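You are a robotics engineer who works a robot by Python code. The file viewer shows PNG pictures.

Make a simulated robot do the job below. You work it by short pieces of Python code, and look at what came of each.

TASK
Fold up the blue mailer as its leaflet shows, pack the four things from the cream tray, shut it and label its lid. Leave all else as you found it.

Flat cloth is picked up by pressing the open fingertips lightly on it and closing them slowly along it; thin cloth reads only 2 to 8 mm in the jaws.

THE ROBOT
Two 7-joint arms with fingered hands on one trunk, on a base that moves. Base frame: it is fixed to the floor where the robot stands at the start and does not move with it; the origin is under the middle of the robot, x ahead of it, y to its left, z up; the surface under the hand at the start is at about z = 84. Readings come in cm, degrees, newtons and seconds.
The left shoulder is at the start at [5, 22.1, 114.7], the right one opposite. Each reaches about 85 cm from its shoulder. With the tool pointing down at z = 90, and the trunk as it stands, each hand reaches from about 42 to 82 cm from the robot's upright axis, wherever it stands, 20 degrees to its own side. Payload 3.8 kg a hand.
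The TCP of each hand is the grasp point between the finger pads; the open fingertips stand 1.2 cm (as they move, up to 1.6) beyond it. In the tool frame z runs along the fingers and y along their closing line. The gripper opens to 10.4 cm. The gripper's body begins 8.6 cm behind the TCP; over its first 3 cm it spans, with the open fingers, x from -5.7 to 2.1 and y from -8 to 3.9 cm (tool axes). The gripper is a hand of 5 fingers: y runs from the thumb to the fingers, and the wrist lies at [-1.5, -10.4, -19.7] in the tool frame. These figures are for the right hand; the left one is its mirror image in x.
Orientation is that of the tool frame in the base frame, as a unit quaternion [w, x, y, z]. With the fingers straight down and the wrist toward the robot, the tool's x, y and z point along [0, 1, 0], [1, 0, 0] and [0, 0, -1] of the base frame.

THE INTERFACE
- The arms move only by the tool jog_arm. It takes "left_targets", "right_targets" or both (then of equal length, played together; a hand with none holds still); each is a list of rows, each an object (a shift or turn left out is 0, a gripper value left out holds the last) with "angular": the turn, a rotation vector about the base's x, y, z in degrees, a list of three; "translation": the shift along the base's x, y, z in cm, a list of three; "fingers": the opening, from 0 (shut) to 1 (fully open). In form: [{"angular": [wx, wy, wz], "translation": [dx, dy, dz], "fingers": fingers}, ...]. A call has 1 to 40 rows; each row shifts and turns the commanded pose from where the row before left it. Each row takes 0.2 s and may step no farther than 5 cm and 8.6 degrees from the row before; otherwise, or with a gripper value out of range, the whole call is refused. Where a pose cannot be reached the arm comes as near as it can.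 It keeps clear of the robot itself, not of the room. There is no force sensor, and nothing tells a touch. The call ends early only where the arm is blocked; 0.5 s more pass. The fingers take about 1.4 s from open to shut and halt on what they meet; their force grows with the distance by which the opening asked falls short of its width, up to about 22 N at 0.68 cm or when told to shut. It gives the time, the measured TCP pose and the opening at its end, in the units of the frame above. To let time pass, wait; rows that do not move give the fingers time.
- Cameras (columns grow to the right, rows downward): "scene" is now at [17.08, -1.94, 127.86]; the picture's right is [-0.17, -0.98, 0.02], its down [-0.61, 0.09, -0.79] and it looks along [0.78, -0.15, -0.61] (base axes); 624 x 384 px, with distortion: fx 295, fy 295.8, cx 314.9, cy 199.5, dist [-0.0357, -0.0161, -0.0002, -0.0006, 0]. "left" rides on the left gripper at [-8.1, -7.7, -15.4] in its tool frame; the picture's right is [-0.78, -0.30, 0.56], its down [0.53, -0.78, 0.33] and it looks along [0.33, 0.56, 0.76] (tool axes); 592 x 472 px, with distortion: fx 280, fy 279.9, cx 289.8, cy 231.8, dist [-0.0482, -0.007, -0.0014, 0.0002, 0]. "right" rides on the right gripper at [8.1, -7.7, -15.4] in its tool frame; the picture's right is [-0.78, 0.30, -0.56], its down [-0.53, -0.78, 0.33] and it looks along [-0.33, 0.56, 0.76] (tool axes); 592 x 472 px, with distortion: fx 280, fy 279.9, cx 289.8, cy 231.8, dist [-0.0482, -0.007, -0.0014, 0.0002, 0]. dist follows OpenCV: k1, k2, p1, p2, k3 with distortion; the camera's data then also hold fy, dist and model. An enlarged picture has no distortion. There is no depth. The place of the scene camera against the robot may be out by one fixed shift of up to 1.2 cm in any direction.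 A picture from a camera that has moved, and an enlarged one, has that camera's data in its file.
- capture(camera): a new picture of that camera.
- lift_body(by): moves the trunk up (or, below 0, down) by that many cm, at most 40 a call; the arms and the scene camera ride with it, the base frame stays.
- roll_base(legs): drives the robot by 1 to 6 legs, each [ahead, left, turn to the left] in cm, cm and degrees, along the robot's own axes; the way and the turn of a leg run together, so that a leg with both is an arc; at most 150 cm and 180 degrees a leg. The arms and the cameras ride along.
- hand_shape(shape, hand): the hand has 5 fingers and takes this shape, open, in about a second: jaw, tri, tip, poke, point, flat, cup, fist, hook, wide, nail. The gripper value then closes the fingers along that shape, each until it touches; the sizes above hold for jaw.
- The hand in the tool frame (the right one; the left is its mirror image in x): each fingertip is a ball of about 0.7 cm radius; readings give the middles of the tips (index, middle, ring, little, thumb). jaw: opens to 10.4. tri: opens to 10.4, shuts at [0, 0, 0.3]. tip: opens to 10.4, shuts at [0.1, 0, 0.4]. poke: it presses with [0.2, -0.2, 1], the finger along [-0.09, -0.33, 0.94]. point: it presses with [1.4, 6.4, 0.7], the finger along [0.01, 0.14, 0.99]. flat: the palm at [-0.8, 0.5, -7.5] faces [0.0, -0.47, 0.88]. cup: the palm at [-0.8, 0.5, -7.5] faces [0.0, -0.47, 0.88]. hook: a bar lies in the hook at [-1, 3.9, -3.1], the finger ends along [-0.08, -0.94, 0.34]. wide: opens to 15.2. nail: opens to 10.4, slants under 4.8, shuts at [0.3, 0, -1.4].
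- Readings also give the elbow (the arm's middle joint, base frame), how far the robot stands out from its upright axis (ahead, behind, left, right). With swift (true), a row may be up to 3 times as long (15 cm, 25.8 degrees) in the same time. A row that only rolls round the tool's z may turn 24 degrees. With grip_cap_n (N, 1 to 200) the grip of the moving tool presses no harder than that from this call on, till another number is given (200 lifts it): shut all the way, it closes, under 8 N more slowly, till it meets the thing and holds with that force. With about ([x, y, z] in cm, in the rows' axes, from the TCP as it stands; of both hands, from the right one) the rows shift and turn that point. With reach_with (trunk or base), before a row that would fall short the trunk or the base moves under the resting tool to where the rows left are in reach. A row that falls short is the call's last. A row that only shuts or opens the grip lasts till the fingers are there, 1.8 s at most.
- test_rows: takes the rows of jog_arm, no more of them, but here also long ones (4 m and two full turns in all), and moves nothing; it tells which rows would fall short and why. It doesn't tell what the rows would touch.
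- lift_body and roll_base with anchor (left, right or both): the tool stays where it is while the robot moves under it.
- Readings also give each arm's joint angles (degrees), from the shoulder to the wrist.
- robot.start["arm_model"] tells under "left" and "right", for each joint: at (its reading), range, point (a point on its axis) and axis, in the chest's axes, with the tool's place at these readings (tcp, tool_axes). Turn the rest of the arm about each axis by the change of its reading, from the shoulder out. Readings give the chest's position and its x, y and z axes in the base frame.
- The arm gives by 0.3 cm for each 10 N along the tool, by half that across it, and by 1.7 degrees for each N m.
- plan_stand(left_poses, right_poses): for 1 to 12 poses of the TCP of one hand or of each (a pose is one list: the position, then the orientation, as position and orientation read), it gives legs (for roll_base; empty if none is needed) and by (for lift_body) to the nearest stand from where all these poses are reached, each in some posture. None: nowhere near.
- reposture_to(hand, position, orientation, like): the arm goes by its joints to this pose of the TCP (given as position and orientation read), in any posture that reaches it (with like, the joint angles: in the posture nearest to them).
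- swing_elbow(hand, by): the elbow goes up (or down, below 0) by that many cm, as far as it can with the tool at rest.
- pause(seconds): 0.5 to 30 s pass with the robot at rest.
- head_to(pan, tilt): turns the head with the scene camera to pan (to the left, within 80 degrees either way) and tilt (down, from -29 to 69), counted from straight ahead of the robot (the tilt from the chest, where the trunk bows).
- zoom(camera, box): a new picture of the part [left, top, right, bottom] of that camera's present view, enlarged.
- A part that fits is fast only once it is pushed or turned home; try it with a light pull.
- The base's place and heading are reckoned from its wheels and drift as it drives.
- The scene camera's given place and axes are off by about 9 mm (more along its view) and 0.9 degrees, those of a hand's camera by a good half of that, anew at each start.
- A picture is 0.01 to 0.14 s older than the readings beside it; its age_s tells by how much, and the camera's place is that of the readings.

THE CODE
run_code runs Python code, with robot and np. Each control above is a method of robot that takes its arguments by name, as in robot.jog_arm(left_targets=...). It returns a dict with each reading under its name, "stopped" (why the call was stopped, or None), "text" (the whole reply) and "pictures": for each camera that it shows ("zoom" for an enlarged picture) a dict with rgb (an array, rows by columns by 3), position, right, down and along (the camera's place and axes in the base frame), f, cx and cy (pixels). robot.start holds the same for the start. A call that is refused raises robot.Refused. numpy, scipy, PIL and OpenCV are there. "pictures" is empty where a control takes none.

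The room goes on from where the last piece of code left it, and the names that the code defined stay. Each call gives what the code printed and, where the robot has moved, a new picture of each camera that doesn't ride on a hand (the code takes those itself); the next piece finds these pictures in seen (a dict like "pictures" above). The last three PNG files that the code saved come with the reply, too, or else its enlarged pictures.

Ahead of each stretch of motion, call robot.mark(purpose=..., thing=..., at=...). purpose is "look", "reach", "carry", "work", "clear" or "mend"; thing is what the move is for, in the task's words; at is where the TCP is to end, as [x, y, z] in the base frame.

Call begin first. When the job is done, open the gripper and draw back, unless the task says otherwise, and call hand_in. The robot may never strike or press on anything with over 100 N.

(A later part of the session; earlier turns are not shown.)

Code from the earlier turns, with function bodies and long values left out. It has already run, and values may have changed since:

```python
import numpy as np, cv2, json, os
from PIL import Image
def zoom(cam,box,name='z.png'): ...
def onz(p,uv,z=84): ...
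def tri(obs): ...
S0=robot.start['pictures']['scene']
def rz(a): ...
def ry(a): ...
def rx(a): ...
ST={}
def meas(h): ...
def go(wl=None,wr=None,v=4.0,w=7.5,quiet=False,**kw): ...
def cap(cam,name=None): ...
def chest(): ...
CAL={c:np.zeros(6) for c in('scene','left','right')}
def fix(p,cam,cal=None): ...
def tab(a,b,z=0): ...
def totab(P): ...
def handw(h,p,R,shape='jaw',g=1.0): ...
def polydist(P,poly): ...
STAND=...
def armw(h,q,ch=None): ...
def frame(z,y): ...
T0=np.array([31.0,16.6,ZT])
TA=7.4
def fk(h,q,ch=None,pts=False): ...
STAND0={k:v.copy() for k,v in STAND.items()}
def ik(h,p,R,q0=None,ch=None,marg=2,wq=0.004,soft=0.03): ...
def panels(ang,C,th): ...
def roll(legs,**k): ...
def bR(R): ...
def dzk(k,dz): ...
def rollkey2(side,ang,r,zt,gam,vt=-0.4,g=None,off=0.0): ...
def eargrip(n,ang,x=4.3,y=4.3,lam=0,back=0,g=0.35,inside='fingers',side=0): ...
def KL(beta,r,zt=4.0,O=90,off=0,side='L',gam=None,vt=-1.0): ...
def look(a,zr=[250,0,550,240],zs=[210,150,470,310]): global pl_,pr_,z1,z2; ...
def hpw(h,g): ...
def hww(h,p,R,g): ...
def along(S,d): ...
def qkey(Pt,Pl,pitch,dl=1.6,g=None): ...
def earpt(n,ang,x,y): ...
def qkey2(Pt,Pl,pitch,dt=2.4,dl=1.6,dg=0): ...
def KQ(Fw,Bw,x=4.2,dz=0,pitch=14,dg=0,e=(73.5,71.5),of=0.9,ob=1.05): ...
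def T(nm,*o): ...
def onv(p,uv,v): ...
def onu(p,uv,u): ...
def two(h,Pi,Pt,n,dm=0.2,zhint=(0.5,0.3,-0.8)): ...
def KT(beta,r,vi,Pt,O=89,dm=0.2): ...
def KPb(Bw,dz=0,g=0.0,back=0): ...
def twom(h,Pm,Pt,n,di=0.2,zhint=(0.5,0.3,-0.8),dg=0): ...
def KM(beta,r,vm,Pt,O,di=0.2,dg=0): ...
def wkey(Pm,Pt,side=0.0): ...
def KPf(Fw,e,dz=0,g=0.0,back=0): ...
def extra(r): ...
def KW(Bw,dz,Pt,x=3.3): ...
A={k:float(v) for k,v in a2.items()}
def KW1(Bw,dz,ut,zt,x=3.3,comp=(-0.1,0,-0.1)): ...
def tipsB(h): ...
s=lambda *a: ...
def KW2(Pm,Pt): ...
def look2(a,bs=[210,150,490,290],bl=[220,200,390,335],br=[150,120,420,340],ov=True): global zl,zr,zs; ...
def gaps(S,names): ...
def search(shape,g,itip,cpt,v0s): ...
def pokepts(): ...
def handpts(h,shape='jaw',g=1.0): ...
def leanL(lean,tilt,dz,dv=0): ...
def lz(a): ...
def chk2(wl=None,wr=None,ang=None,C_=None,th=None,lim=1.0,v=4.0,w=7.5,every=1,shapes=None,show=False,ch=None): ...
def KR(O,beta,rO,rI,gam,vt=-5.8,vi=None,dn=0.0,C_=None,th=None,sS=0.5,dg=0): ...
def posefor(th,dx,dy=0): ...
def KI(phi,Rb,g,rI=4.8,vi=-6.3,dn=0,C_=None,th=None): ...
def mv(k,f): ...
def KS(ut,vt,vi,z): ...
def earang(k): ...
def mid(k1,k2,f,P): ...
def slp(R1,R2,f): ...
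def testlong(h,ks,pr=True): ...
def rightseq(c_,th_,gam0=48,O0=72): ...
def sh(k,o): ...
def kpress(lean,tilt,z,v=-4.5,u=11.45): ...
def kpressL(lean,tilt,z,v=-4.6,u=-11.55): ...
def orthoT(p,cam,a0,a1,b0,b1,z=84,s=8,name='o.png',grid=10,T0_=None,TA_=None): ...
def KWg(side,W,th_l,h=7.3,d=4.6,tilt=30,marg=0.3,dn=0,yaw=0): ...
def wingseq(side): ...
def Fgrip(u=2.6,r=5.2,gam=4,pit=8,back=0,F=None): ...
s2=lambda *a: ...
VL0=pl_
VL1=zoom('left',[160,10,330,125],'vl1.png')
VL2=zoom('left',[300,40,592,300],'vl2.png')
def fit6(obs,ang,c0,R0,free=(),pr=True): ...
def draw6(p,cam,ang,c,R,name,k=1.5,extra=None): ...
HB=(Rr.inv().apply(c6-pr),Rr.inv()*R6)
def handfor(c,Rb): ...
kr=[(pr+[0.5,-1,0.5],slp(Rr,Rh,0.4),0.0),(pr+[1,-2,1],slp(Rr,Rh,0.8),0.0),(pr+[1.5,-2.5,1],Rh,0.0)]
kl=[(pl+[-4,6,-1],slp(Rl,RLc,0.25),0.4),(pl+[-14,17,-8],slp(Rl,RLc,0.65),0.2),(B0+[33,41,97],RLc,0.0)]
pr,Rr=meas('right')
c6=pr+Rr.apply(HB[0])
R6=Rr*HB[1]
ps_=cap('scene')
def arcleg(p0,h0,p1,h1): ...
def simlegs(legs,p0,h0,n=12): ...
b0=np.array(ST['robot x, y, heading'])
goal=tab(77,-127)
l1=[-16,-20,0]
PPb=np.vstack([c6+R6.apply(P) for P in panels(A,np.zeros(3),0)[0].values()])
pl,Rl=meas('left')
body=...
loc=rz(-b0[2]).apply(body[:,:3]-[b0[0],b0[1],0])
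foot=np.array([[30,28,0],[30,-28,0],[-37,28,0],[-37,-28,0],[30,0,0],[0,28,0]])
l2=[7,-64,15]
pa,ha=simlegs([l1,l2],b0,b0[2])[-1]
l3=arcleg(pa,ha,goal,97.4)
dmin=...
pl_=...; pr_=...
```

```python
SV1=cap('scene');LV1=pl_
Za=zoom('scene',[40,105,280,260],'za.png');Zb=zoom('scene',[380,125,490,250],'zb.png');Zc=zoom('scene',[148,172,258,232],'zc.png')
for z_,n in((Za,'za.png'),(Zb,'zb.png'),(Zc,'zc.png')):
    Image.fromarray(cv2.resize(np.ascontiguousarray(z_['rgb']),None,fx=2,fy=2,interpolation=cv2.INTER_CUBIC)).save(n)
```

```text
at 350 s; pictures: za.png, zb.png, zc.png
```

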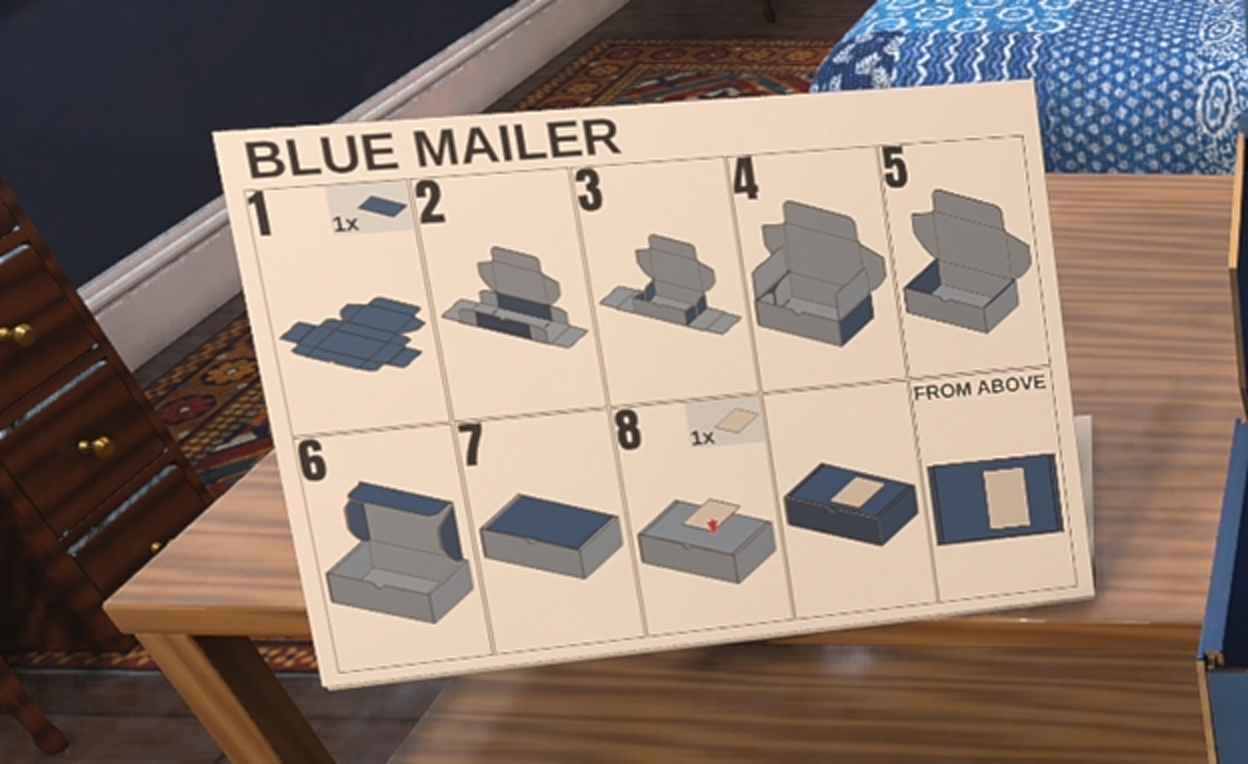

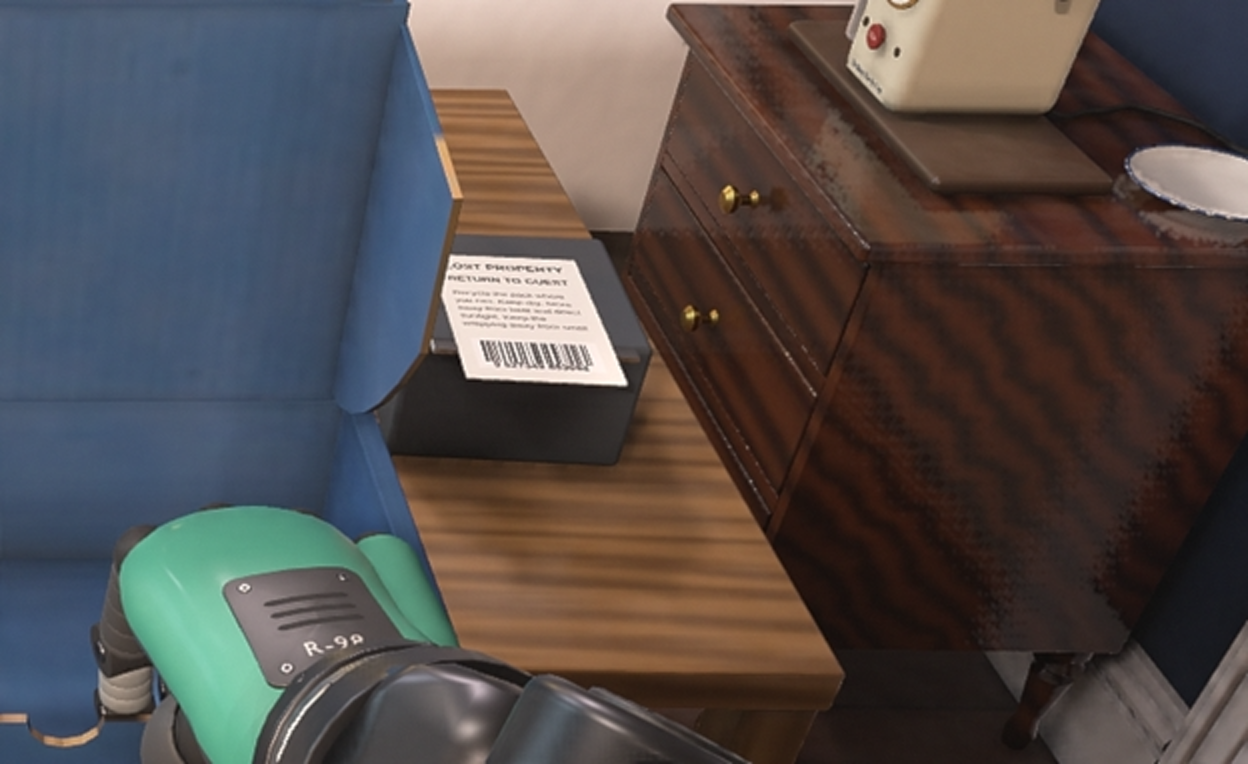

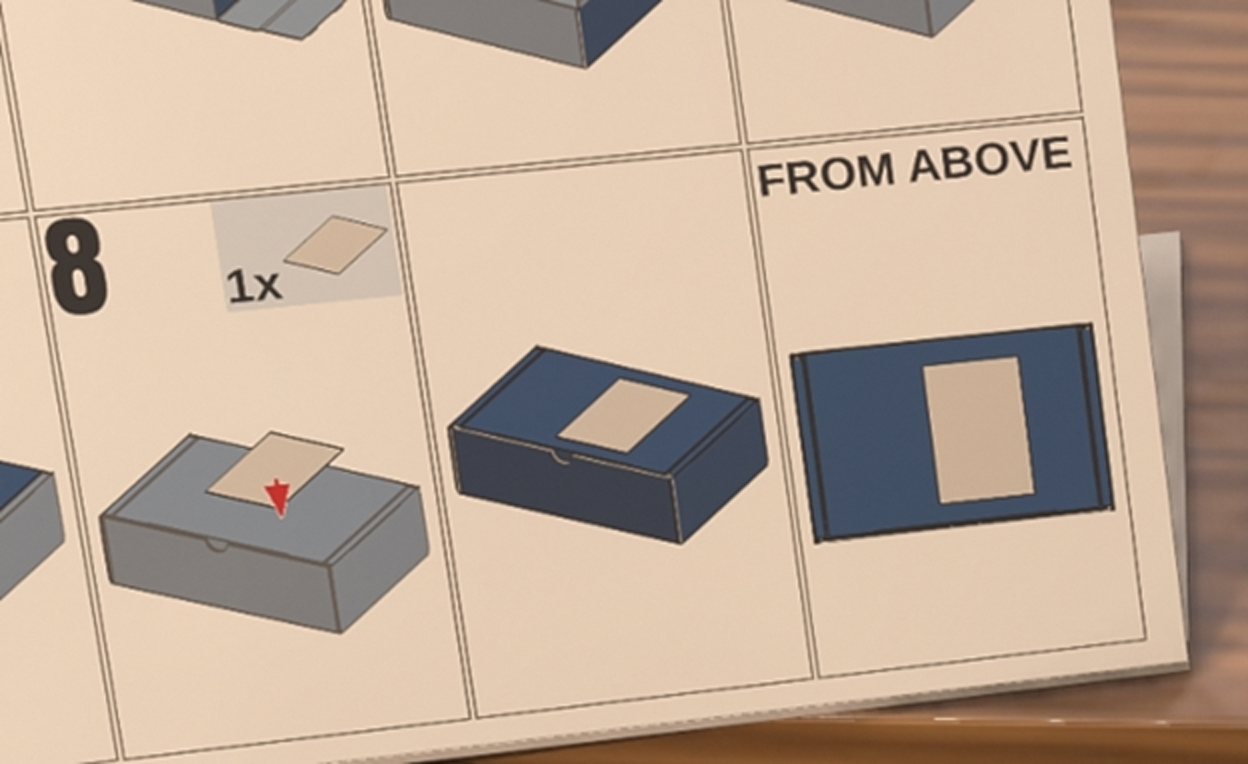

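```python
import inspect
SV1=cap('scene');LV1=cap('left');RV1=cap('right')
def big(p,name,k=2): Image.fromarray(cv2.resize(np.ascontiguousarray(p['rgb']),None,fx=k,fy=k,interpolation=cv2.INTER_CUBIC)).save(name)
big(SV1,'a.png');big(LV1,'b.png');big(RV1,'c.png')
print(CAL)
```

```text
{'scene': array([-0.33,  0.51, -0.14, -0.99, -0.75,  0.3 ]), 'left': array([-0.13,  0.1 , -0.45, -0.44,  0.51,  1.04]), 'right': array([ 0.35,  0.28,  0.47, -0.25,  0.11,  0.27])}
at 350 s; pictures: a.png, b.png, c.png
```

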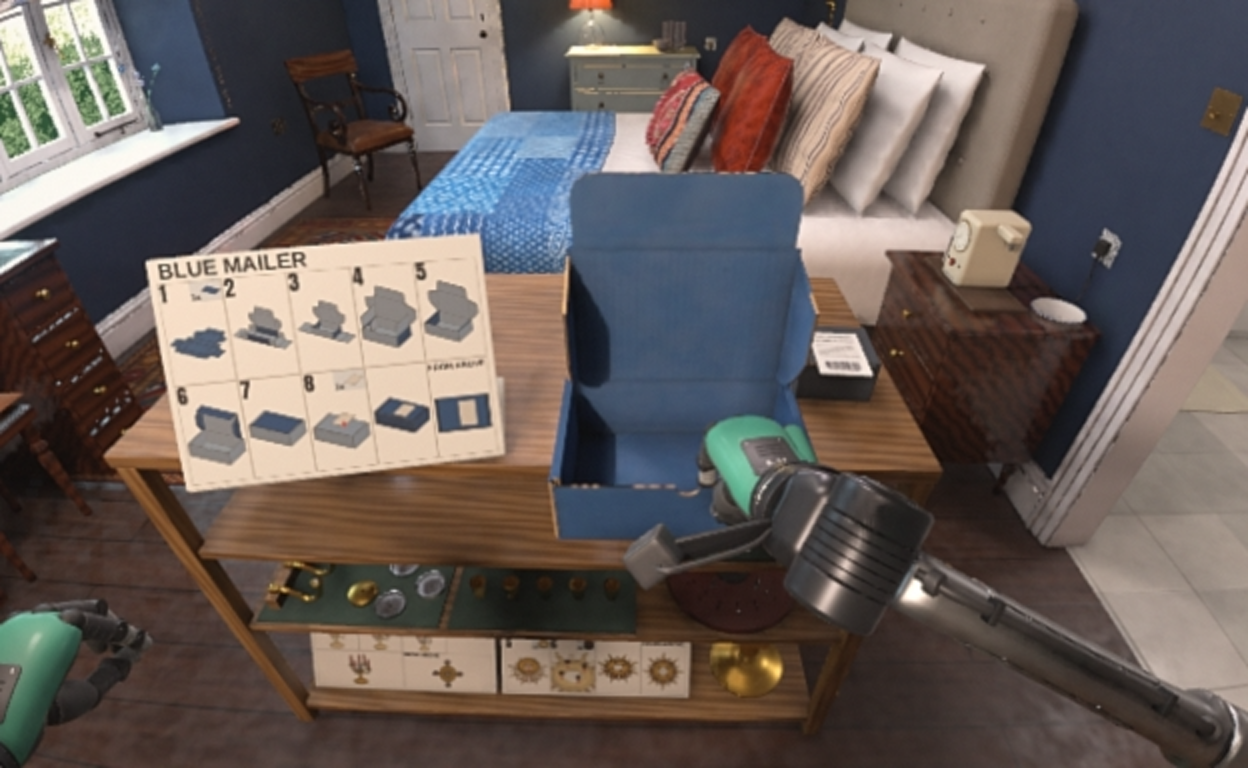

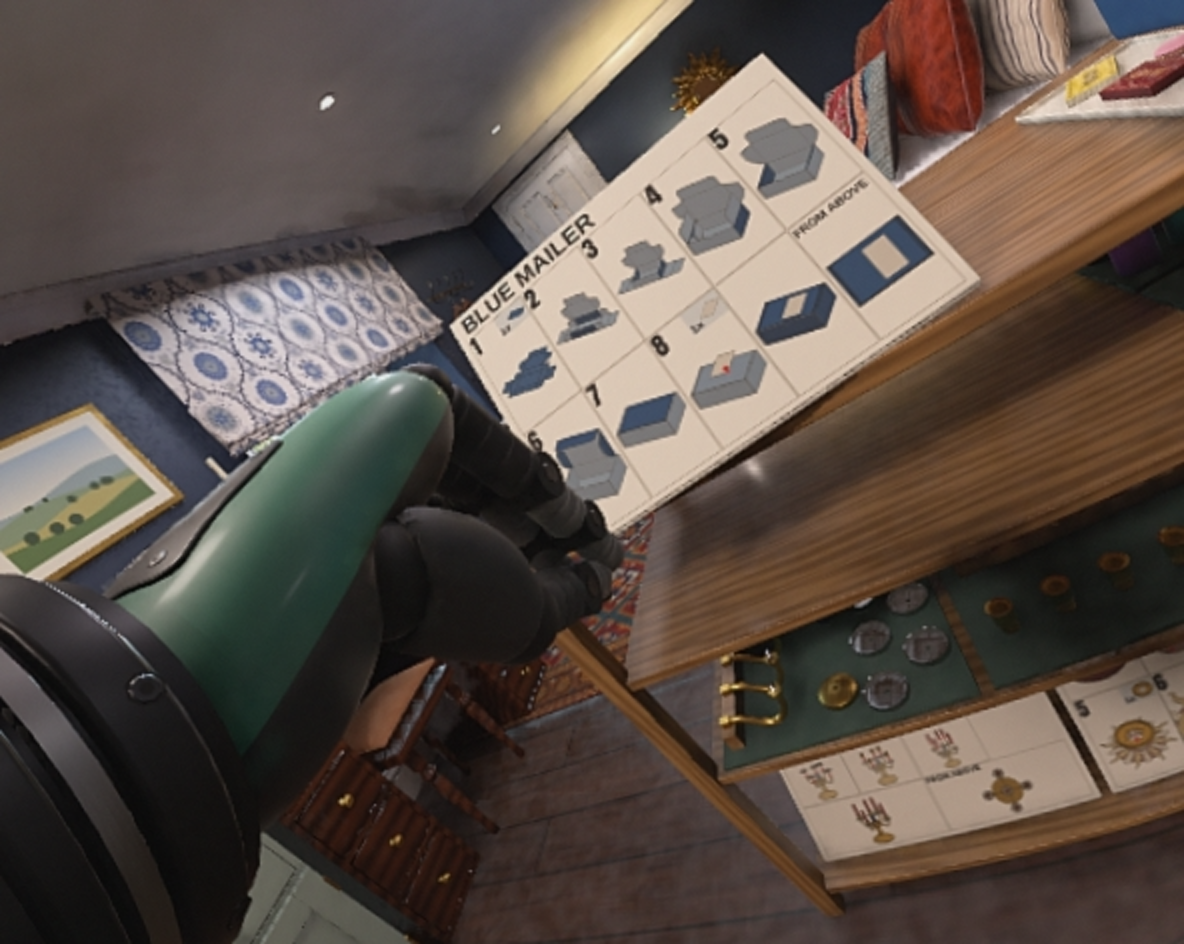

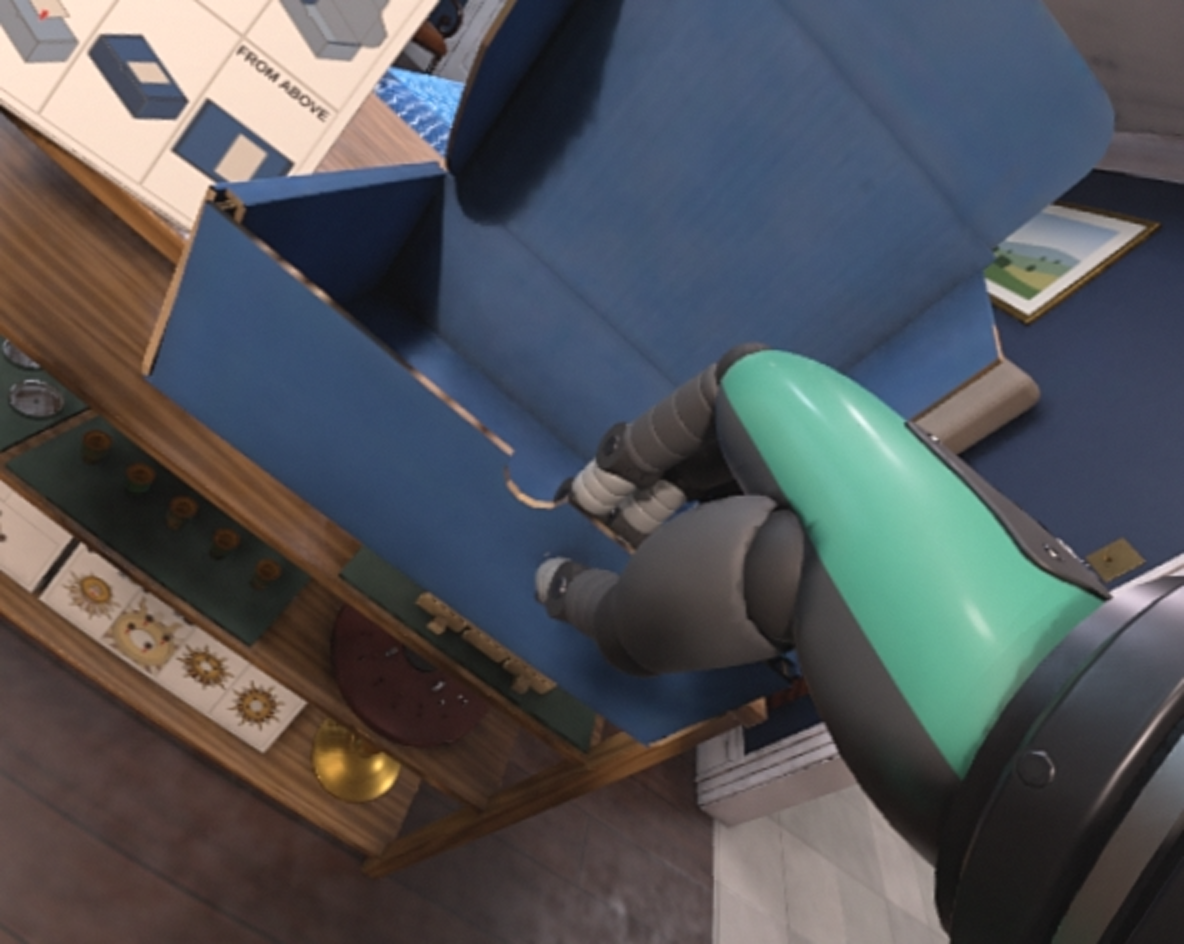

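```python
np.set_printoptions(precision=2,suppress=True)
qa=fix(Za,'scene');qb=fix(Zb,'scene')
c1=onz(qa,s2(104,606),84)[0];c2=onz(qb,s2(843,676),84)[0];c3=onz(qb,s2(506,90),84)[0]
print(c1,c2,c3,np.linalg.norm(c2-c1),np.linalg.norm(c3-c2),np.degrees(np.arctan2(*(c2-c1)[1::-1])),np.degrees(np.arctan2(*(c3-c2)[1::-1])))
print(totab([c1,c2,c3]))
print('board bottom',totab(onz(qa,[s2(325,688),s2(1094,596)],84.1)),'top',totab(onz(qa,[s2(213,132),s2(1032,80)],111)),'plate',totab(onz(qa,s2(1091,416),84.3)))
# stereo
ql=fix(LV1,'left')
for n,a,b in(('TL',(213,132),(450,325)),('TR',(1032,80),(762,54)),('BR',(1094,596),(981,283))):
    X,e=tri([(qa,s2(*a)),(ql,s2(*b))]);print(n,totab(X),e)
print(SV1['position'],SV1['along'])
```

```text
[ 35.63 -43.89  84.  ] [153.13 -24.39  84.  ] [143.87  35.91  84.  ] 119.10866722397974 61.00337798509765 9.421311358946793 98.7320264505276
[[ -3.2  -60.58   0.  ]
 [115.83 -56.38   0.  ]
 [114.41   4.61   0.  ]]
board bottom [[ 14.16 -66.32   0.1 ]
 [ 54.85 -56.42   0.1 ]] top [[ 12.06 -53.4   27.  ]
 [ 51.75 -43.52  27.  ]] plate [[ 50.64 -38.08   0.3 ]]
TL [[ 11.29 -52.68  26.68]] [0.04, 0.04]
TR [[ 51.84 -43.51  26.92]] [0.12, 0.12]
BR [[ 55.25 -57.19   0.56]] [0.26, 0.26]
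[120.52 -89.22 140.6 ] [-0.15  0.77 -0.62]
at 350 s; pictures: none, as the robot has not moved
```

```python
T0_old,TA_old=T0.copy(),TA
STt={k:totab(v) for k,v in STAND.items()};ST0t={k:totab(v) for k,v in STAND0.items()}
print(STt,ST0t)
TA=9.3;T0=c1+rz(TA).apply([0,59.8,0])
print(T0,totab([c1,c2,c3]))
print('board bottom',totab(onz(qa,[s2(325,688),s2(1094,596)],84.1)),'top',totab(onz(qa,[s2(213,132),s2(1032,80)],111)),'plate',totab(onz(qa,s2(1091,416),84.3)))
for n,a,b in(('TL',(213,132),(450,325)),('TR',(1032,80),(762,54)),('BR',(1094,596),(981,283))):
    X,e=tri([(qa,s2(*a)),(ql,s2(*b))]);print(n,totab(X),e)
STAND={k:np.array([tab(*p) for p in v]) for k,v in STt.items()};STAND0={k:np.array([tab(*p) for p in v]) for k,v in ST0t.items()}
tp=np.array([tab(0,0),tab(119,0),tab(119,-59.8),tab(0,-59.8)])
draw6(SV1,'scene',None,None,None,'a.png',k=2,extra=[tp]+list(STAND.values()))
draw6(LV1,'left',None,None,None,'b.png',k=2,extra=[tp]+list(STAND.values()))
print('robot',totab([*ST['robot x, y, heading'][:2],84]))
print({k:v for k,v in ST.items() if k not in('pictures','text')})
```

```text
{'board': array([[ 18.3 , -66.64,   0.1 ],
       [ 59.31, -58.47,   0.1 ],
       [ 55.81, -43.12,  27.  ],
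       [ 14.89, -51.6 ,  27.  ]]), 'brn': array([[ 22.51, -47.07,   0.2 ],
       [ 26.32, -65.05,   0.2 ],
       [ 23.49, -51.91,  22.5 ]]), 'brf': array([[ 47.32, -42.21,   0.2 ],
       [ 51.09, -60.06,   0.2 ],
       [ 48.26, -47.03,  22.5 ]])} {'board': array([[ 15.23, -58.95,   0.1 ],
       [ 56.91, -55.59,   0.1 ],
       [ 55.22, -39.94,  27.  ],
       [ 13.6 , -43.61,  27.  ]]), 'brn': array([[ 21.69, -40.01,   0.2 ],
       [ 23.39, -58.3 ,   0.2 ],
       [ 22.1 , -44.92,  22.5 ]]), 'brf': array([[ 46.89, -38.06,   0.2 ],
       [ 48.56, -56.22,   0.2 ],
       [ 47.26, -42.94,  22.5 ]])}
[25.96 15.13 84.  ] [[ -0.   -59.8    0.  ]
 [119.11 -59.55   0.  ]
 [119.71   1.45   0.  ]]
board bottom [[ 17.17 -66.12   0.1 ]
 [ 58.16 -57.57   0.1 ]] top [[ 15.49 -53.13  27.  ]
 [ 55.49 -44.58  27.  ]] plate [[ 54.56 -39.1    0.3 ]]
TL [[ 14.75 -52.38  26.68]] [0.04, 0.04]
TR [[ 55.57 -44.56  26.92]] [0.12, 0.12]
BR [[ 58.53 -58.36   0.56]] [0.26, 0.26]
robot [[  76.5  -130.27    0.  ]]
{'stopped': None, 'time': 349.8, 'left_position': [77.49, -73.89, 97.01], 'left_orientation': [-0.054, -0.128, 0.935, 0.327], 'left_width': 0.0, 'left_shape': 'jaw', 'left_fingertips': [[-0.7, 0.41, 0.4], [1.1, 0.28, 0.35], [2.73, 0.31, 0.03], [4.17, 0.63, -1.29], [0.16, -0.29, 0.25]], 'left_joint angles': [37.5, 110.0, -98.0, 134.4, -62.7, -55.8, 143.6], 'left_elbow': [72.79, -110.38, 132.87], 'right_position': [122.6, -53.57, 101.95], 'right_orientation': [-0.019, -0.16, 0.968, 0.191], 'right_width': 0.03, 'right_shape': 'wide', 'right_fingertips': [[0.72, 0.58, 0.31], [-1.07, 0.47, 0.33], [-2.68, 0.4, -0.19], [-4.04, 0.53, -1.31], [0.13, -0.77, 0.19]], 'right_joint angles': [36.6, 41.2, -55.7, 127.7, 4.0, -73.3, 57.1], 'right_elbow': [159.7, -79.26, 108.98], 'trunk travel left (down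, up)': [-34.6, 11.0], 'robot x, y, heading': [122.51, -101.07, 97.6], 'stands out': [50.9, 36.7, 56.9, 46.4], 'chest position': [122.89, -103.31, 127.55], 'chest axes': [[-0.1313, 0.9908, -0.034], [-0.9913, -0.1313, 0.0013], [-0.0032, 0.0338, 0.9994]], 'head pan, tilt': [3.0, 36.1], 'cut short': 'leg 3'}
at 350 s; pictures: a.png, b.png
```

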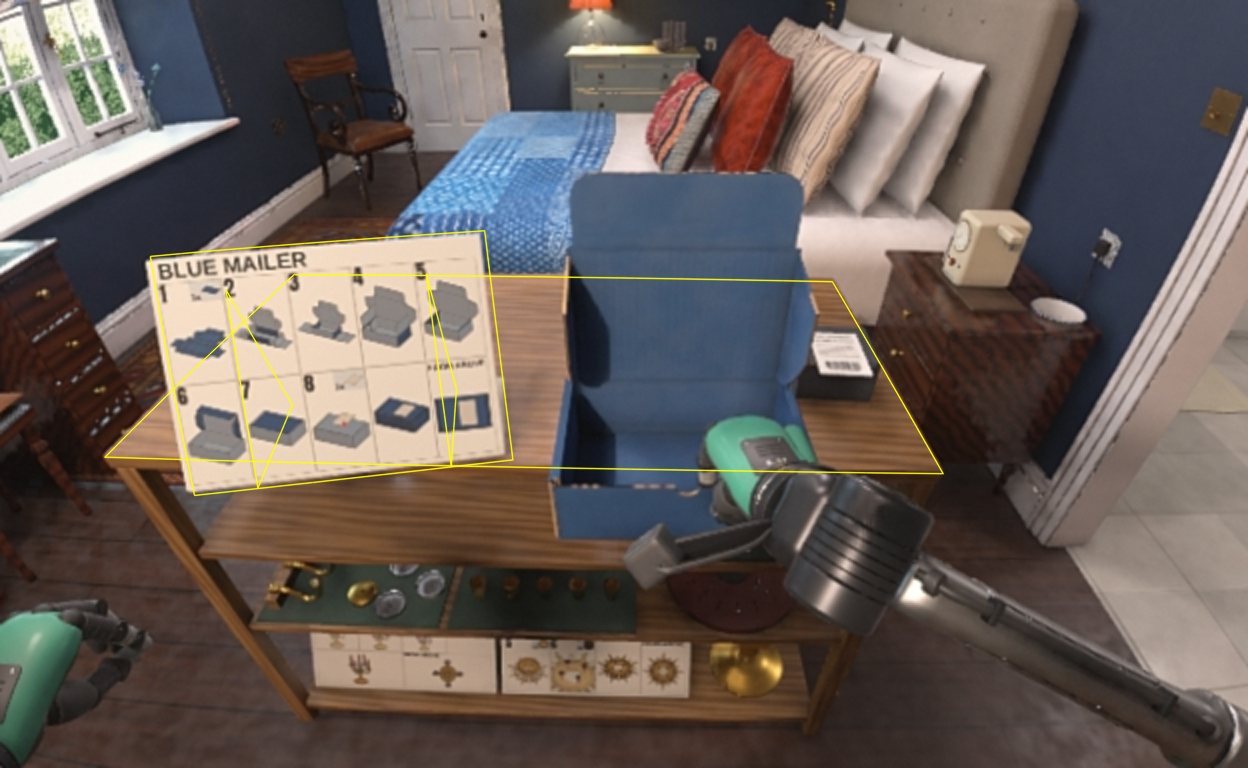

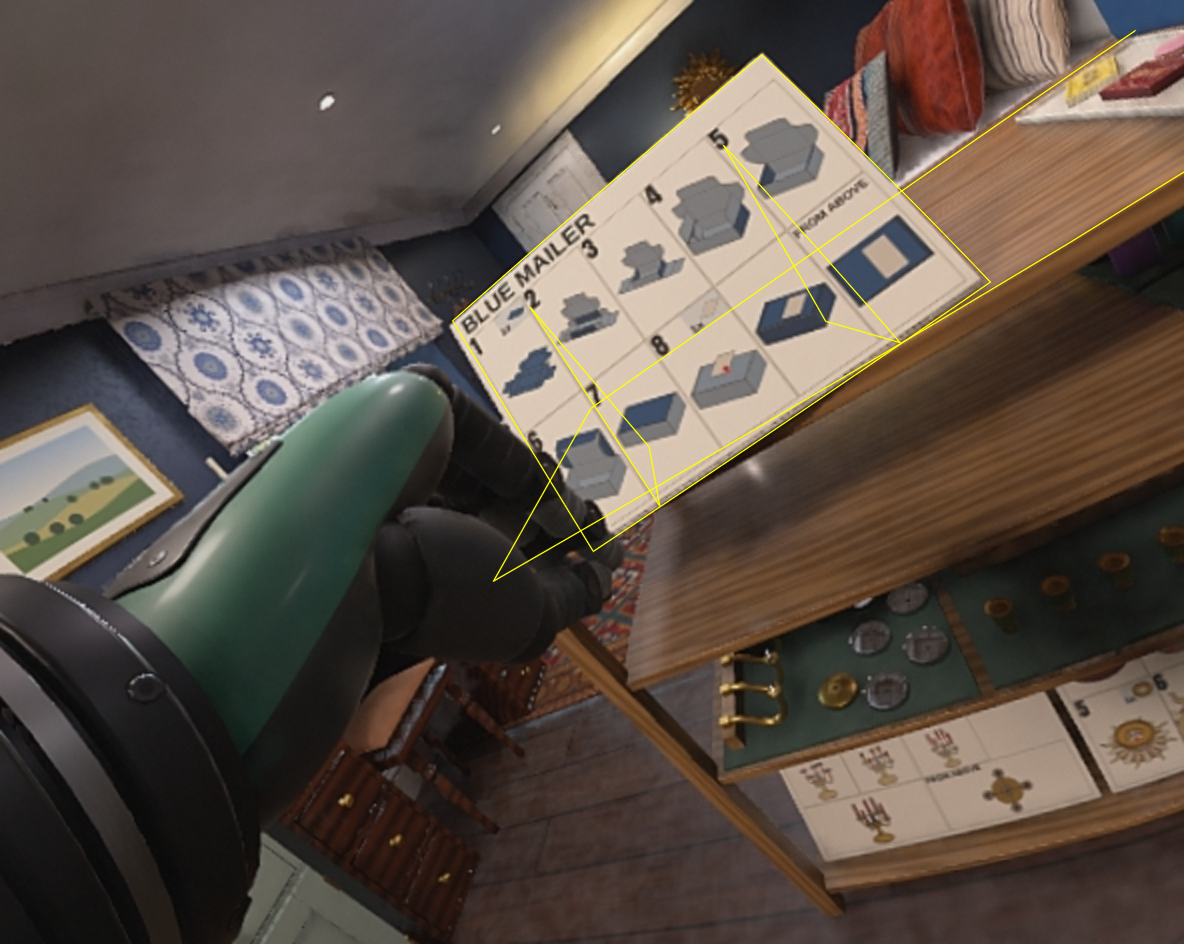

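```python
pp,FR=panels({**A,'T':0},np.zeros(3),0)
for n in('WR','WL','L','T','F','SR','IR'): print(n,pp[n].round(2).tolist())
```

```text
WR [[10.8, 7.72, 7.8], [10.92, 5.8, 8.08], [11.01, 4.14, 9.08], [11.12, 2.33, 10.88], [11.19, 0.99, 13.3], [11.19, 0.62, 19.19], [10.8, 6.87, 21.77]]
WL [[-10.8, 7.72, 7.8], [-10.77, 5.8, 8.08], [-10.74, 4.14, 9.08], [-10.71, 2.32, 10.88], [-10.69, 0.97, 13.3], [-10.69, 0.61, 19.19], [-10.8, 6.87, 21.77]]
L [[-10.8, 7.73, 7.6], [10.8, 7.73, 7.6], [10.8, 6.83, 22.37], [-10.8, 6.83, 22.37]]
T [[-10.3, 6.83, 22.37], [10.3, 6.83, 22.37], [10.1, 6.49, 27.96], [8.8, 6.4, 29.46], [-8.8, 6.4, 29.46], [-10.1, 6.49, 27.96]]
F [[11.5, -7.8, -0.0], [-11.5, -7.8, 0.0], [-11.5, -8.0, 7.5], [-1.0, -8.0, 7.5], [-0.0, -7.97, 6.5], [1.0, -8.0, 7.5], [11.5, -8.0, 7.5]]
SR [[11.8, 7.3, 7.4], [11.8, -7.3, 7.4], [11.15, -7.3, 7.4], [11.15, 7.3, 7.4]]
IR [[11.15, 7.3, 7.4], [11.15, -7.3, 7.4], [11.15, -7.3, 0.25], [11.15, -5.5, 0.3], [11.15, -5.4, -0.05], [11.15, -2.7, -0.05], [11.15, -2.5, 0.3], [11.15, 2.5, 0.3], [11.15, 2.7, -0.05], [11.15, 5.4, -0.05], [11.15, 5.5, 0.3], [11.15, 7.3, 0.25]]
at 350 s; pictures: none, as the robot has not moved
```

```python
print(chest())
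def chat(a,b,hd=90,dz=0):
    """chest for the base at table (a,b), heading hd in table axes"""
    x,y,h=ST['robot x, y, heading'];cp,cR=chest();Q=rz(hd+TA-h);P=tab(a,b);P[2]=0
    cR2=(Q.as_matrix()@cR) if isinstance(cR,np.ndarray) else Q*cR
    return P+Q.apply(np.array(cp)-[x,y,0])+[0,0,dz],cR2
def tf(z,y): return rz(TA)*frame(z,y)
def down(yaw=0,pit=0,roll=0):
    """tool down in table axes; y = +b turned by yaw; pit leans the fingers away from the robot"""
    return rz(TA)*rz(yaw)*rx(pit)*ry(roll)*frame([0,0,-1],[0,1,0])
for h in('left','right'):
    p,R=meas(h);print(h,totab(p),(rz(-TA)*R).as_matrix().T.round(2).tolist());print(fk(h,ST[h+'_joint angles'])[0]-p)
Rset=rz(TA)*HB[1].inv()
def keys(ca,cb):
    c=tab(ca,cb,0.25)
    return [('right','set',*handfor(c,rz(TA))[:2]),('right','yel',tab(91,-21,2),down(0,0)),('right','yel+',tab(91,-21,2),down(0,20)),('right','red',tab(90,-36,2),down(0,0)),('right','cards',tab(96,-46,2),down(0,0)),
     ('right','inL',tab(ca-5,cb+2,2),down(0,0)),('right','inL+',tab(ca-5,cb+2,14),down(0,0)),('right','label',tab(108,-44,10),down(0,80)),('right','corner',tab(ca+11,cb+6,20),tf([-0.5,0.2,-0.8],[-0.3,1,0.3])),
     ('right','tuck0',tab(ca,cb+7,27),down(0,20)),('right','tuck1',tab(ca,cb+1,21),down(0,90)),('right','lidtop',tab(ca+5,cb-2,8),down(0,20)),
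     ('left','tuck0',tab(ca,cb+7,27),down(0,20)),('left','tuck1',tab(ca,cb+1,21),down(0,90)),('left','tpush',tab(ca,cb-7,11),down(0,55)),('left','push0',tab(29,-66,4),down(0,55)),('left','push1',tab(29,-56,4),down(0,55))]
for a0,b0,dz in((74,-93,0),(74,-93,-8),(78,-93,-6),(70,-93,-6),(74,-96,-6)):
    ch=chat(a0,b0,90,dz);print('--',a0,b0,dz)
    for h,n,p,R in keys(68,-26):
        q,e1,e2=ik(h,p,R,None,ch);print(f'{h[0]} {n:7s} {e1:.1f}/{e2:.1f}',q.round(0))
```

```text
(array([ 122.89, -103.31,  127.55]), array([[-0.13, -0.99, -0.  ],
       [ 0.99, -0.13,  0.03],
       [-0.03,  0.  ,  1.  ]]))
left [[ 36.47 -96.17  13.01]] [[-0.99, -0.12, 0.02], [-0.08, 0.78, 0.63], [-0.09, 0.62, -0.78]]
[-0.14 -0.22  0.05]
right [[ 84.27 -83.41  17.95]] [[-0.99, -0.16, -0.02], [-0.16, 0.91, 0.38], [-0.04, 0.37, -0.93]]
[-0.05 -0.17  0.08]
-- 74 -93 0
r set     0.0/0.0 [ 41.  15. -65.  81. -12. -49.  63.]
r yel     0.9/2.4 [ 67.   1. -44.  12.  33. -35.  13.]
r yel+    0.0/0.0 [ 54.  15. -57.  42.   9. -27.  50.]
r red     0.0/0.0 [ 41.  32. -53.  84.  24. -61.  45.]
r cards   0.0/0.0 [ 29.  54. -53. 109.  24. -59.  55.]
r inL     4.0/9.5 [ 66. -21. -67.  11.  21. -35.  53.]
r inL+    1.8/5.8 [ 79. -21. -80.  14.  46. -48.  47.]
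r label   0.0/0.0 [ 34.  61. -89.  85. -88. -84. 156.]
r corner  0.0/0.1 [ 60.   8. -27.  45.  61. -42. -10.]
r tuck0   0.0/0.1 [ 81. -15. -53.  26.  12. -51.  46.]
r tuck1   0.3/1.1 [  60.  -18. -109.   13.  -60.  -76.  148.]
r lidtop  0.0/0.0 [ 51.   7. -60.  65.  -5. -55.  63.]
l tuck0   0.0/0.1 [ 82.  14. -73.  56.  32. -54.  51.]
l tuck1   0.0/0.1 [ 58.  12. -92.  49. -77. -77. 141.]
l tpush   0.0/0.0 [ 52.  29. -89.  87. -47. -66. 112.]
l push0   0.0/0.0 [  25.   87. -109.  101.  -89.  -88.  167.]
l push1   0.0/0.0 [  33.   83. -102.   96.  -85.  -74.  167.]
-- 74 -93 -8
r set     0.0/0.0 [ 46.  17. -62.  91.  -3. -59.  56.]
r yel     0.0/0.1 [ 68.   7. -43.  29.  31. -52.  16.]
r yel+    0.0/0.0 [ 55.  22. -54.  59.  15. -40.  44.]
r red     0.0/0.0 [ 45.  35. -49.  93.  28. -71.  43.]
r cards   0.0/0.0 [ 33.  58. -47. 117.  32. -68.  52.]
r inL     2.3/6.8 [ 75. -21. -79.  13.  41. -44.  49.]
r inL+    1.3/4.7 [ 88. -21. -79.  15.  52. -56.  44.]
r label   0.0/0.0 [ 30.  72. -77. 102. -87. -77. 149.]
r corner  0.0/0.1 [ 65.  10. -29.  51.  58. -49.  -0.]
r tuck0   0.1/0.2 [ 91. -17. -49.  21.  16. -55.  41.]
r tuck1   0.0/0.1 [ 66.  -2. -95.  48. -66. -76. 129.]
r lidtop  0.0/0.0 [ 55.   9. -58.  74.   2. -65.  57.]
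l tuck0   0.0/0.1 [ 87.  12. -66.  54.  35. -61.  44.]
l tuck1   0.0/0.0 [ 62.  21. -87.  68. -73. -72. 130.]
l tpush   0.0/0.0 [ 59.  34. -88. 100. -36. -69. 103.]
l push0   0.0/0.0 [  30.  104. -108.  116.  -92.  -81.  167.]
l push1   0.0/0.0 [ 36.  98. -99. 111. -85. -67. 165.]
-- 78 -93 -6
r set     0.0/0.0 [ 47.  10. -65.  83.  -8. -58.  59.]
r yel     0.1/0.3 [ 70.  -1. -42.  17.  28. -46.  17.]
r yel+    0.0/0.0 [ 55.  16. -56.  54.  10. -39.  49.]
r red     0.0/0.0 [ 45.  29. -52.  89.  24. -71.  46.]
r cards   0.0/0.0 [ 33.  50. -50. 115.  26. -71.  54.]
r inL     3.8/10.6 [ 74. -21. -88.  17.  42. -40.  58.]
r inL+    2.4/8.4 [ 86. -21. -88.  20.  55. -51.  51.]
r label   0.0/0.0 [ 32.  66. -81. 101. -87. -79. 145.]
r corner  0.0/0.1 [ 65.   6. -32.  48.  56. -44.   2.]
r tuck0   0.8/2.6 [ 94. -21. -75.  15.  36. -48.  49.]
r tuck1   0.0/0.2 [  65.  -17. -103.   25.  -61.  -75.  137.]
r lidtop  0.0/0.0 [ 56.   2. -60.  66.  -2. -63.  61.]
l tuck0   0.0/0.1 [ 86.  19. -69.  59.  38. -58.  44.]
l tuck1   0.0/0.0 [ 61.  25. -88.  68. -75. -73. 134.]
l tpush   0.0/0.0 [ 57.  40. -89. 100. -40. -65. 108.]
l push0   0.3/2.2 [  24.  100. -105.  108.  -90.  -84.  170.]
l push1   0.2/1.6 [  49.   95. -112.  103.  -87.  -67.  170.]
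-- 70 -93 -6
r set     0.0/0.0 [ 43.  23. -61.  93.  -3. -54.  56.]
r yel     0.0/0.1 [ 67.   9. -40.  25.  34. -48.  10.]
r yel+    0.0/0.0 [ 54.  25. -54.  56.  19. -34.  42.]
r red     0.0/0.0 [ 43.  40. -48.  92.  31. -66.  40.]
r cards   0.0/0.0 [ 31.  64. -48. 115.  35. -60.  51.]
r inL     1.6/4.7 [ 71. -20. -49.  11.  15. -44.  42.]
r inL+    0.5/1.8 [ 83. -21. -49.  13.  24. -57.  36.]
r label   0.0/0.0 [ 30.  72. -79.  95. -89. -78. 157.]
r corner  0.0/0.1 [ 62.  13. -25.  51.  61. -49.  -7.]
r tuck0   0.0/0.1 [ 82.  -7. -50.  40.  15. -61.  41.]
r tuck1   0.0/0.1 [ 64.   5. -95.  52. -68. -77. 131.]
r lidtop  0.0/0.0 [ 52.  15. -57.  78.   3. -62.  57.]
l tuck0   0.0/0.1 [ 86.   5. -66.  49.  31. -60.  46.]
l tuck1   0.0/0.0 [ 61.  12. -89.  59. -74. -74. 131.]
l tpush   0.0/0.0 [ 57.  27. -88.  93. -39. -70. 103.]
l push0   0.0/0.0 [  29.   98. -109.  118.  -90.  -84.  159.]
l push1   0.0/0.0 [  36.   93. -100.  113.  -82.  -70.  158.]
-- 74 -96 -6
r set     0.0/0.0 [ 48.  14. -62.  81.  -3. -52.  56.]
r yel     1.4/4.2 [ 73.   1. -43.  11.  34. -38.  12.]
r yel+    0.0/0.0 [ 60.  14. -55.  39.  18. -30.  40.]
r red     0.0/0.0 [ 47.  30. -50.  82.  28. -66.  40.]
r cards   0.0/0.0 [ 35.  53. -48. 109.  31. -66.  48.]
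r inL     4.2/11.1 [ 71. -21. -63.  11.  23. -37.  48.]
r inL+    2.7/8.9 [ 85. -21. -76.  13.  47. -48.  43.]
r label   0.0/0.0 [ 35.  66. -81.  94. -87. -75. 152.]
r corner  0.0/0.1 [ 73.   2. -20.  28.  59. -44. -17.]
r tuck0   1.3/3.9 [ 91. -20. -48.  11.  15. -44.  40.]
r tuck1   0.1/0.4 [  66.  -16. -106.   18.  -60.  -72.  145.]
r lidtop  0.0/0.0 [ 57.   5. -58.  62.   2. -57.  57.]
l tuck0   0.0/0.1 [ 86.   4. -61.  38.  32. -54.  37.]
l tuck1   0.0/0.0 [ 63.  14. -90.  53. -74. -71. 138.]
l tpush   0.0/0.0 [ 59.  31. -88.  90. -38. -64. 107.]
l push0   0.0/0.0 [  31.   99. -106.  112.  -90.  -79.  166.]
l push1   0.0/0.0 [ 38.  92. -98. 105. -84. -65. 165.]
at 350 s; pictures: none, as the robot has not moved
```

```python
ims=[]
for p,c,t0,ta in((S0,'scene',T0_old,TA_old),(VL0,'left',T0_old,TA_old),(VL1,'left',T0_old,TA_old),(VL2,'left',T0_old,TA_old)):
    try: ims.append(orthoT(p,c,50,122,-62,2,z=85.5,s=8,name=None,T0_=t0,TA_=ta))
    except Exception as e: print(e)
Image.fromarray(np.vstack([np.hstack(ims[:2]),np.hstack(ims[2:])])).save('a.png')
Zl=zoom('left',[440,0,592,121],'b.png')
print(totab(onz(fix(LV1,'left'),s2(1016,121),85.5)))
```

```text
[[ 82.12 -14.56   1.5 ]]
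at 350 s; pictures: a.png, b.png
```

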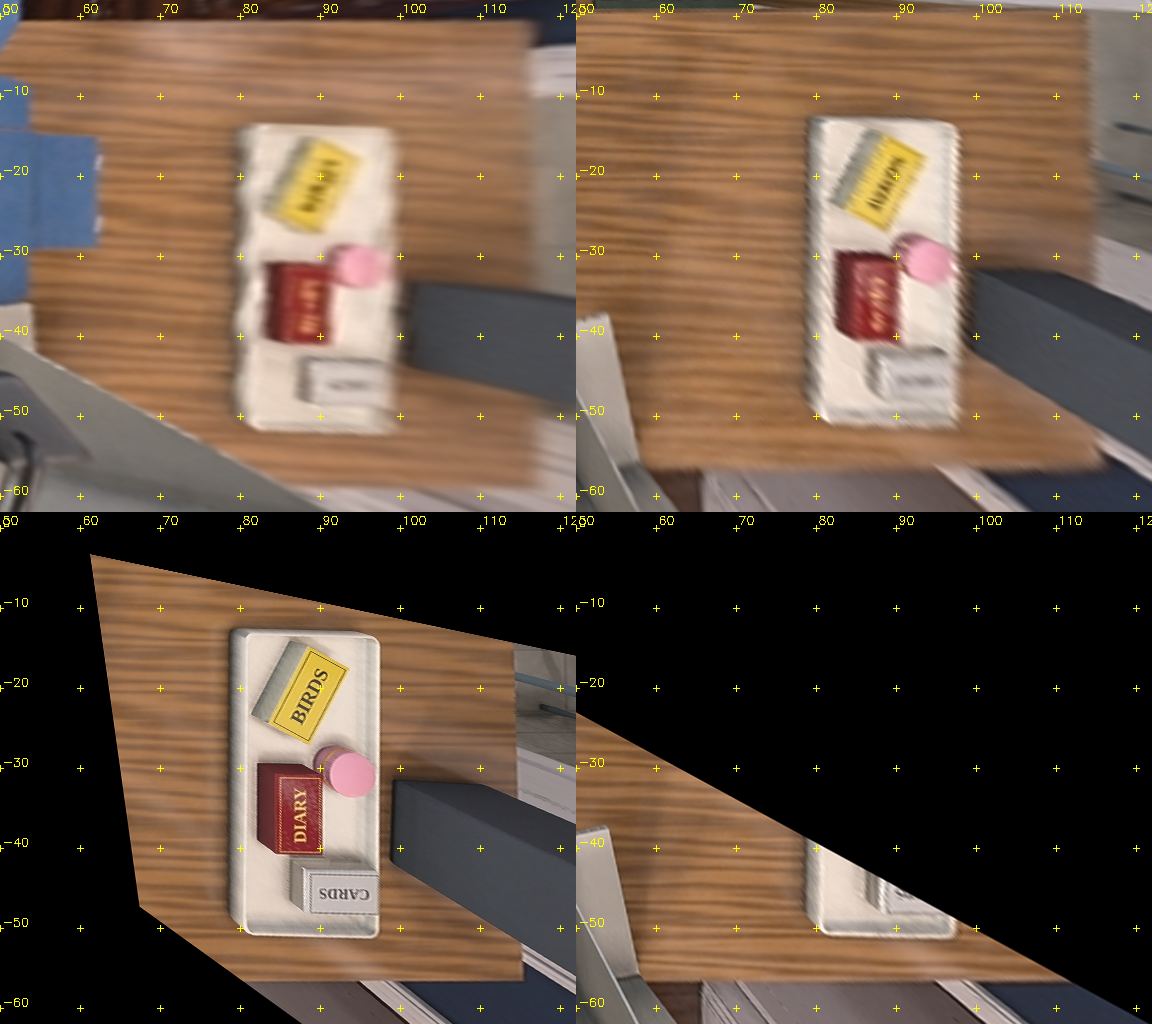

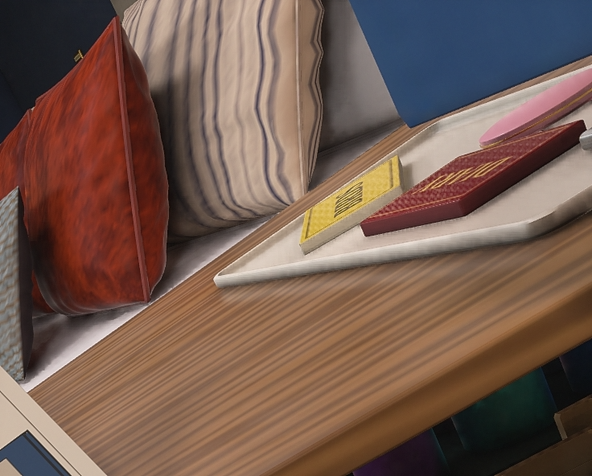

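```python
print({k:robot.start[k] for k in('chest position','chest axes','trunk travel left (down, up)','stands out','robot x, y, heading')})
cp,cR=chest();x,y,h=ST['robot x, y, heading']
print('chest now in robot axes',rz(-h).apply(cp-[x,y,0]))
for hh in('left','right'):
    P=fk(hh,ST[hh+'_joint angles'],None,True)[2];print(hh,[rz(-h).apply(np.array(p)-[x,y,0]).round(1).tolist() for p in P])
def q4(R): q=R.as_quat();return [float(q[3]),*map(float,q[:3])]
def pose(p,R): return [*map(float,p),*q4(R)]
r=robot.plan_stand(right_poses=[pose(tab(63,-25,2),down(10,0)),pose(tab(89,-21,2),down(62,0)),pose(tab(108,-44,10),down(60,0))]);print(r['text'])
# a far pose to see what the trunk would give
r=robot.plan_stand(right_poses=[pose(tab(98,-58,2),down(0,0))]);print(r['text'])
r=robot.plan_stand(right_poses=[pose(tab(98,-53,2),down(0,0))]);print(r['text'])
r=robot.plan_stand(right_poses=[pose(tab(98,-48,2),down(0,0))]);print(r['text'])
```

```text
{'chest position': [1.09, -0.04, 115.33], 'chest axes': [[0.99, 0.0, -0.141], [0.0, 1.0, 0.0], [0.141, 0.0, 0.99]], 'trunk travel left (down, up)': [-22.5, 23.1], 'stands out': [54.1, 31.6, 40.5, 39.0], 'robot x, y, heading': [-0.07, 0.18, 0.1]}
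chest now in robot axes [ -2.27  -0.08 127.55]
left [[1.7, 15.1, 127.5], [1.7, 22.0, 127.5], [-0.0, 30.3, 129.9], [-2.8, 50.5, 133.1], [2.3, 48.8, 123.7], [12.3, 39.5, 106.0], [17.5, 40.3, 104.6]]
right [[1.7, -15.3, 127.4], [1.7, -22.2, 127.4], [5.4, -28.0, 122.0], [16.4, -39.6, 108.9], [22.5, -30.6, 110.2], [30.3, -10.7, 116.4], [35.0, -9.8, 113.6]]
legs: [[37.5, -22.5, 0.0], [0.0, 0.0, 90.0]]
by: 0.0
legs: [[7.5, 0.0, 0.0]]
by: -20.0
legs: [[15.0, 0.0, 0.0]]
by: -10.0
legs: [[15.0, 0.0, 0.0]]
by: -20.0
at 350 s; pictures: scene
```

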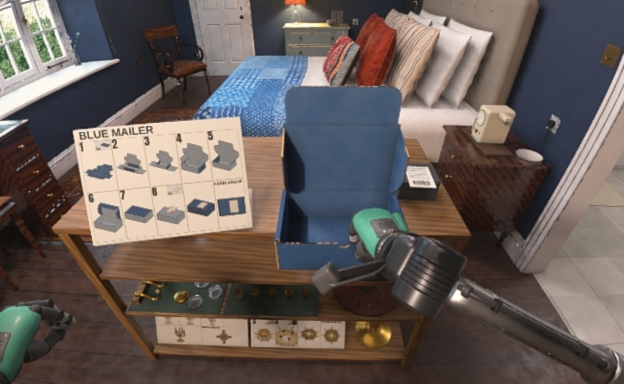

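```python
q=fix(SV1,'scene');print('feet',totab(onz(q,[s2(311,720),s2(811,737)],0)))
# stand model update
Bm=np.array([[17.3,-66.3,0.1],[58.4,-57.9,0.1],[55.5,-44.5,27],[14.9,-52.7,27]])
STAND['board']=np.array([tab(*p) for p in Bm])
for k in('brn','brf'): STAND[k]=STAND[k]+rz(TA).apply([-0.8,0,0])
# box in hand
ps,Rs=meas('right');c0=ps+Rs.apply(HB[0]);R0b=Rs*HB[1]
obs=[('scene',SV1,[('F',1,s2(559,537)),('F',2,s2(553,484)),('L',3,s2(569,251)),('L',2,s2(800,250))]),
     ('right',RV1,[('F',1,s2(148,376)),('F',2,s2(213,192)),('F',0,s2(648,744)),('F',6,s2(762,706)),('L',2,s2(990,255)),('WR',5,s2(1001,358)),('L',0,s2(449,176))])]
A['T']=0
a_,cb,Rb=fit6(obs,A,c0,R0b,free=('L','WR'))
print(totab(cb),totab(c0))
draw6(RV1,'right',a_,cb,Rb,'a.png',k=2);draw6(SV1,'scene',a_,cb,Rb,'b.png',k=2)
def chat2(a,b,hd=90,x=-2.27,z=127.55,bow=2):
    P=tab(a,b);P[2]=0;Q=rz(hd+TA);return P+Q.apply([x,0,z]),(Q*ry(bow)).as_matrix()
ch=chat2(73,-93)
for yaw,pit in((10,30),(10,40),(20,35)):
    for b in(-69,-55):
        q,e1,e2=ik('left',tab(28.5,b,4.5),down(yaw,pit),None,ch);print(yaw,pit,b,q.round(0),round(e1,2),round(e2,2))
```

```text
feet [[  2.3  -58.13 -84.  ]
 [117.71 -58.98 -84.  ]]
C [118.01 -45.71  96.09] ypr [ 8.3  0.1 -1.1] {'L': -0.1, 'WR': 79.6} res [ 0.1  0.6  0.   0.4  0.1  0.1  0.4  0.4  0.  -0.2 -0.1 -0.1 -0.8 -0.2  0.5 -1.4 -0.1 -0.   0.2 -0.1  0.3  0. ]
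[[ 81.   -74.92  12.09]] [[ 82.23 -75.06  12.39]]
10 30 -69 [  30.  106. -108.  125.  -72.  -61.  155.] 0.0 0.01
10 30 -55 [ 40.  95. -95. 115. -52. -44. 142.] 0.0 0.0
10 40 -69 [  28.   99. -111.  119.  -77.  -76.  157.] 0.0 0.01
10 40 -55 [ 37.  91. -98. 112. -63. -58. 150.] 0.0 0.01
20 35 -69 [  30.  100. -110.  126.  -63.  -75.  150.] 0.0 0.01
20 35 -55 [ 39.  90. -96. 117. -45. -60. 138.] 0.0 0.01
at 350 s; pictures: a.png, b.png
```

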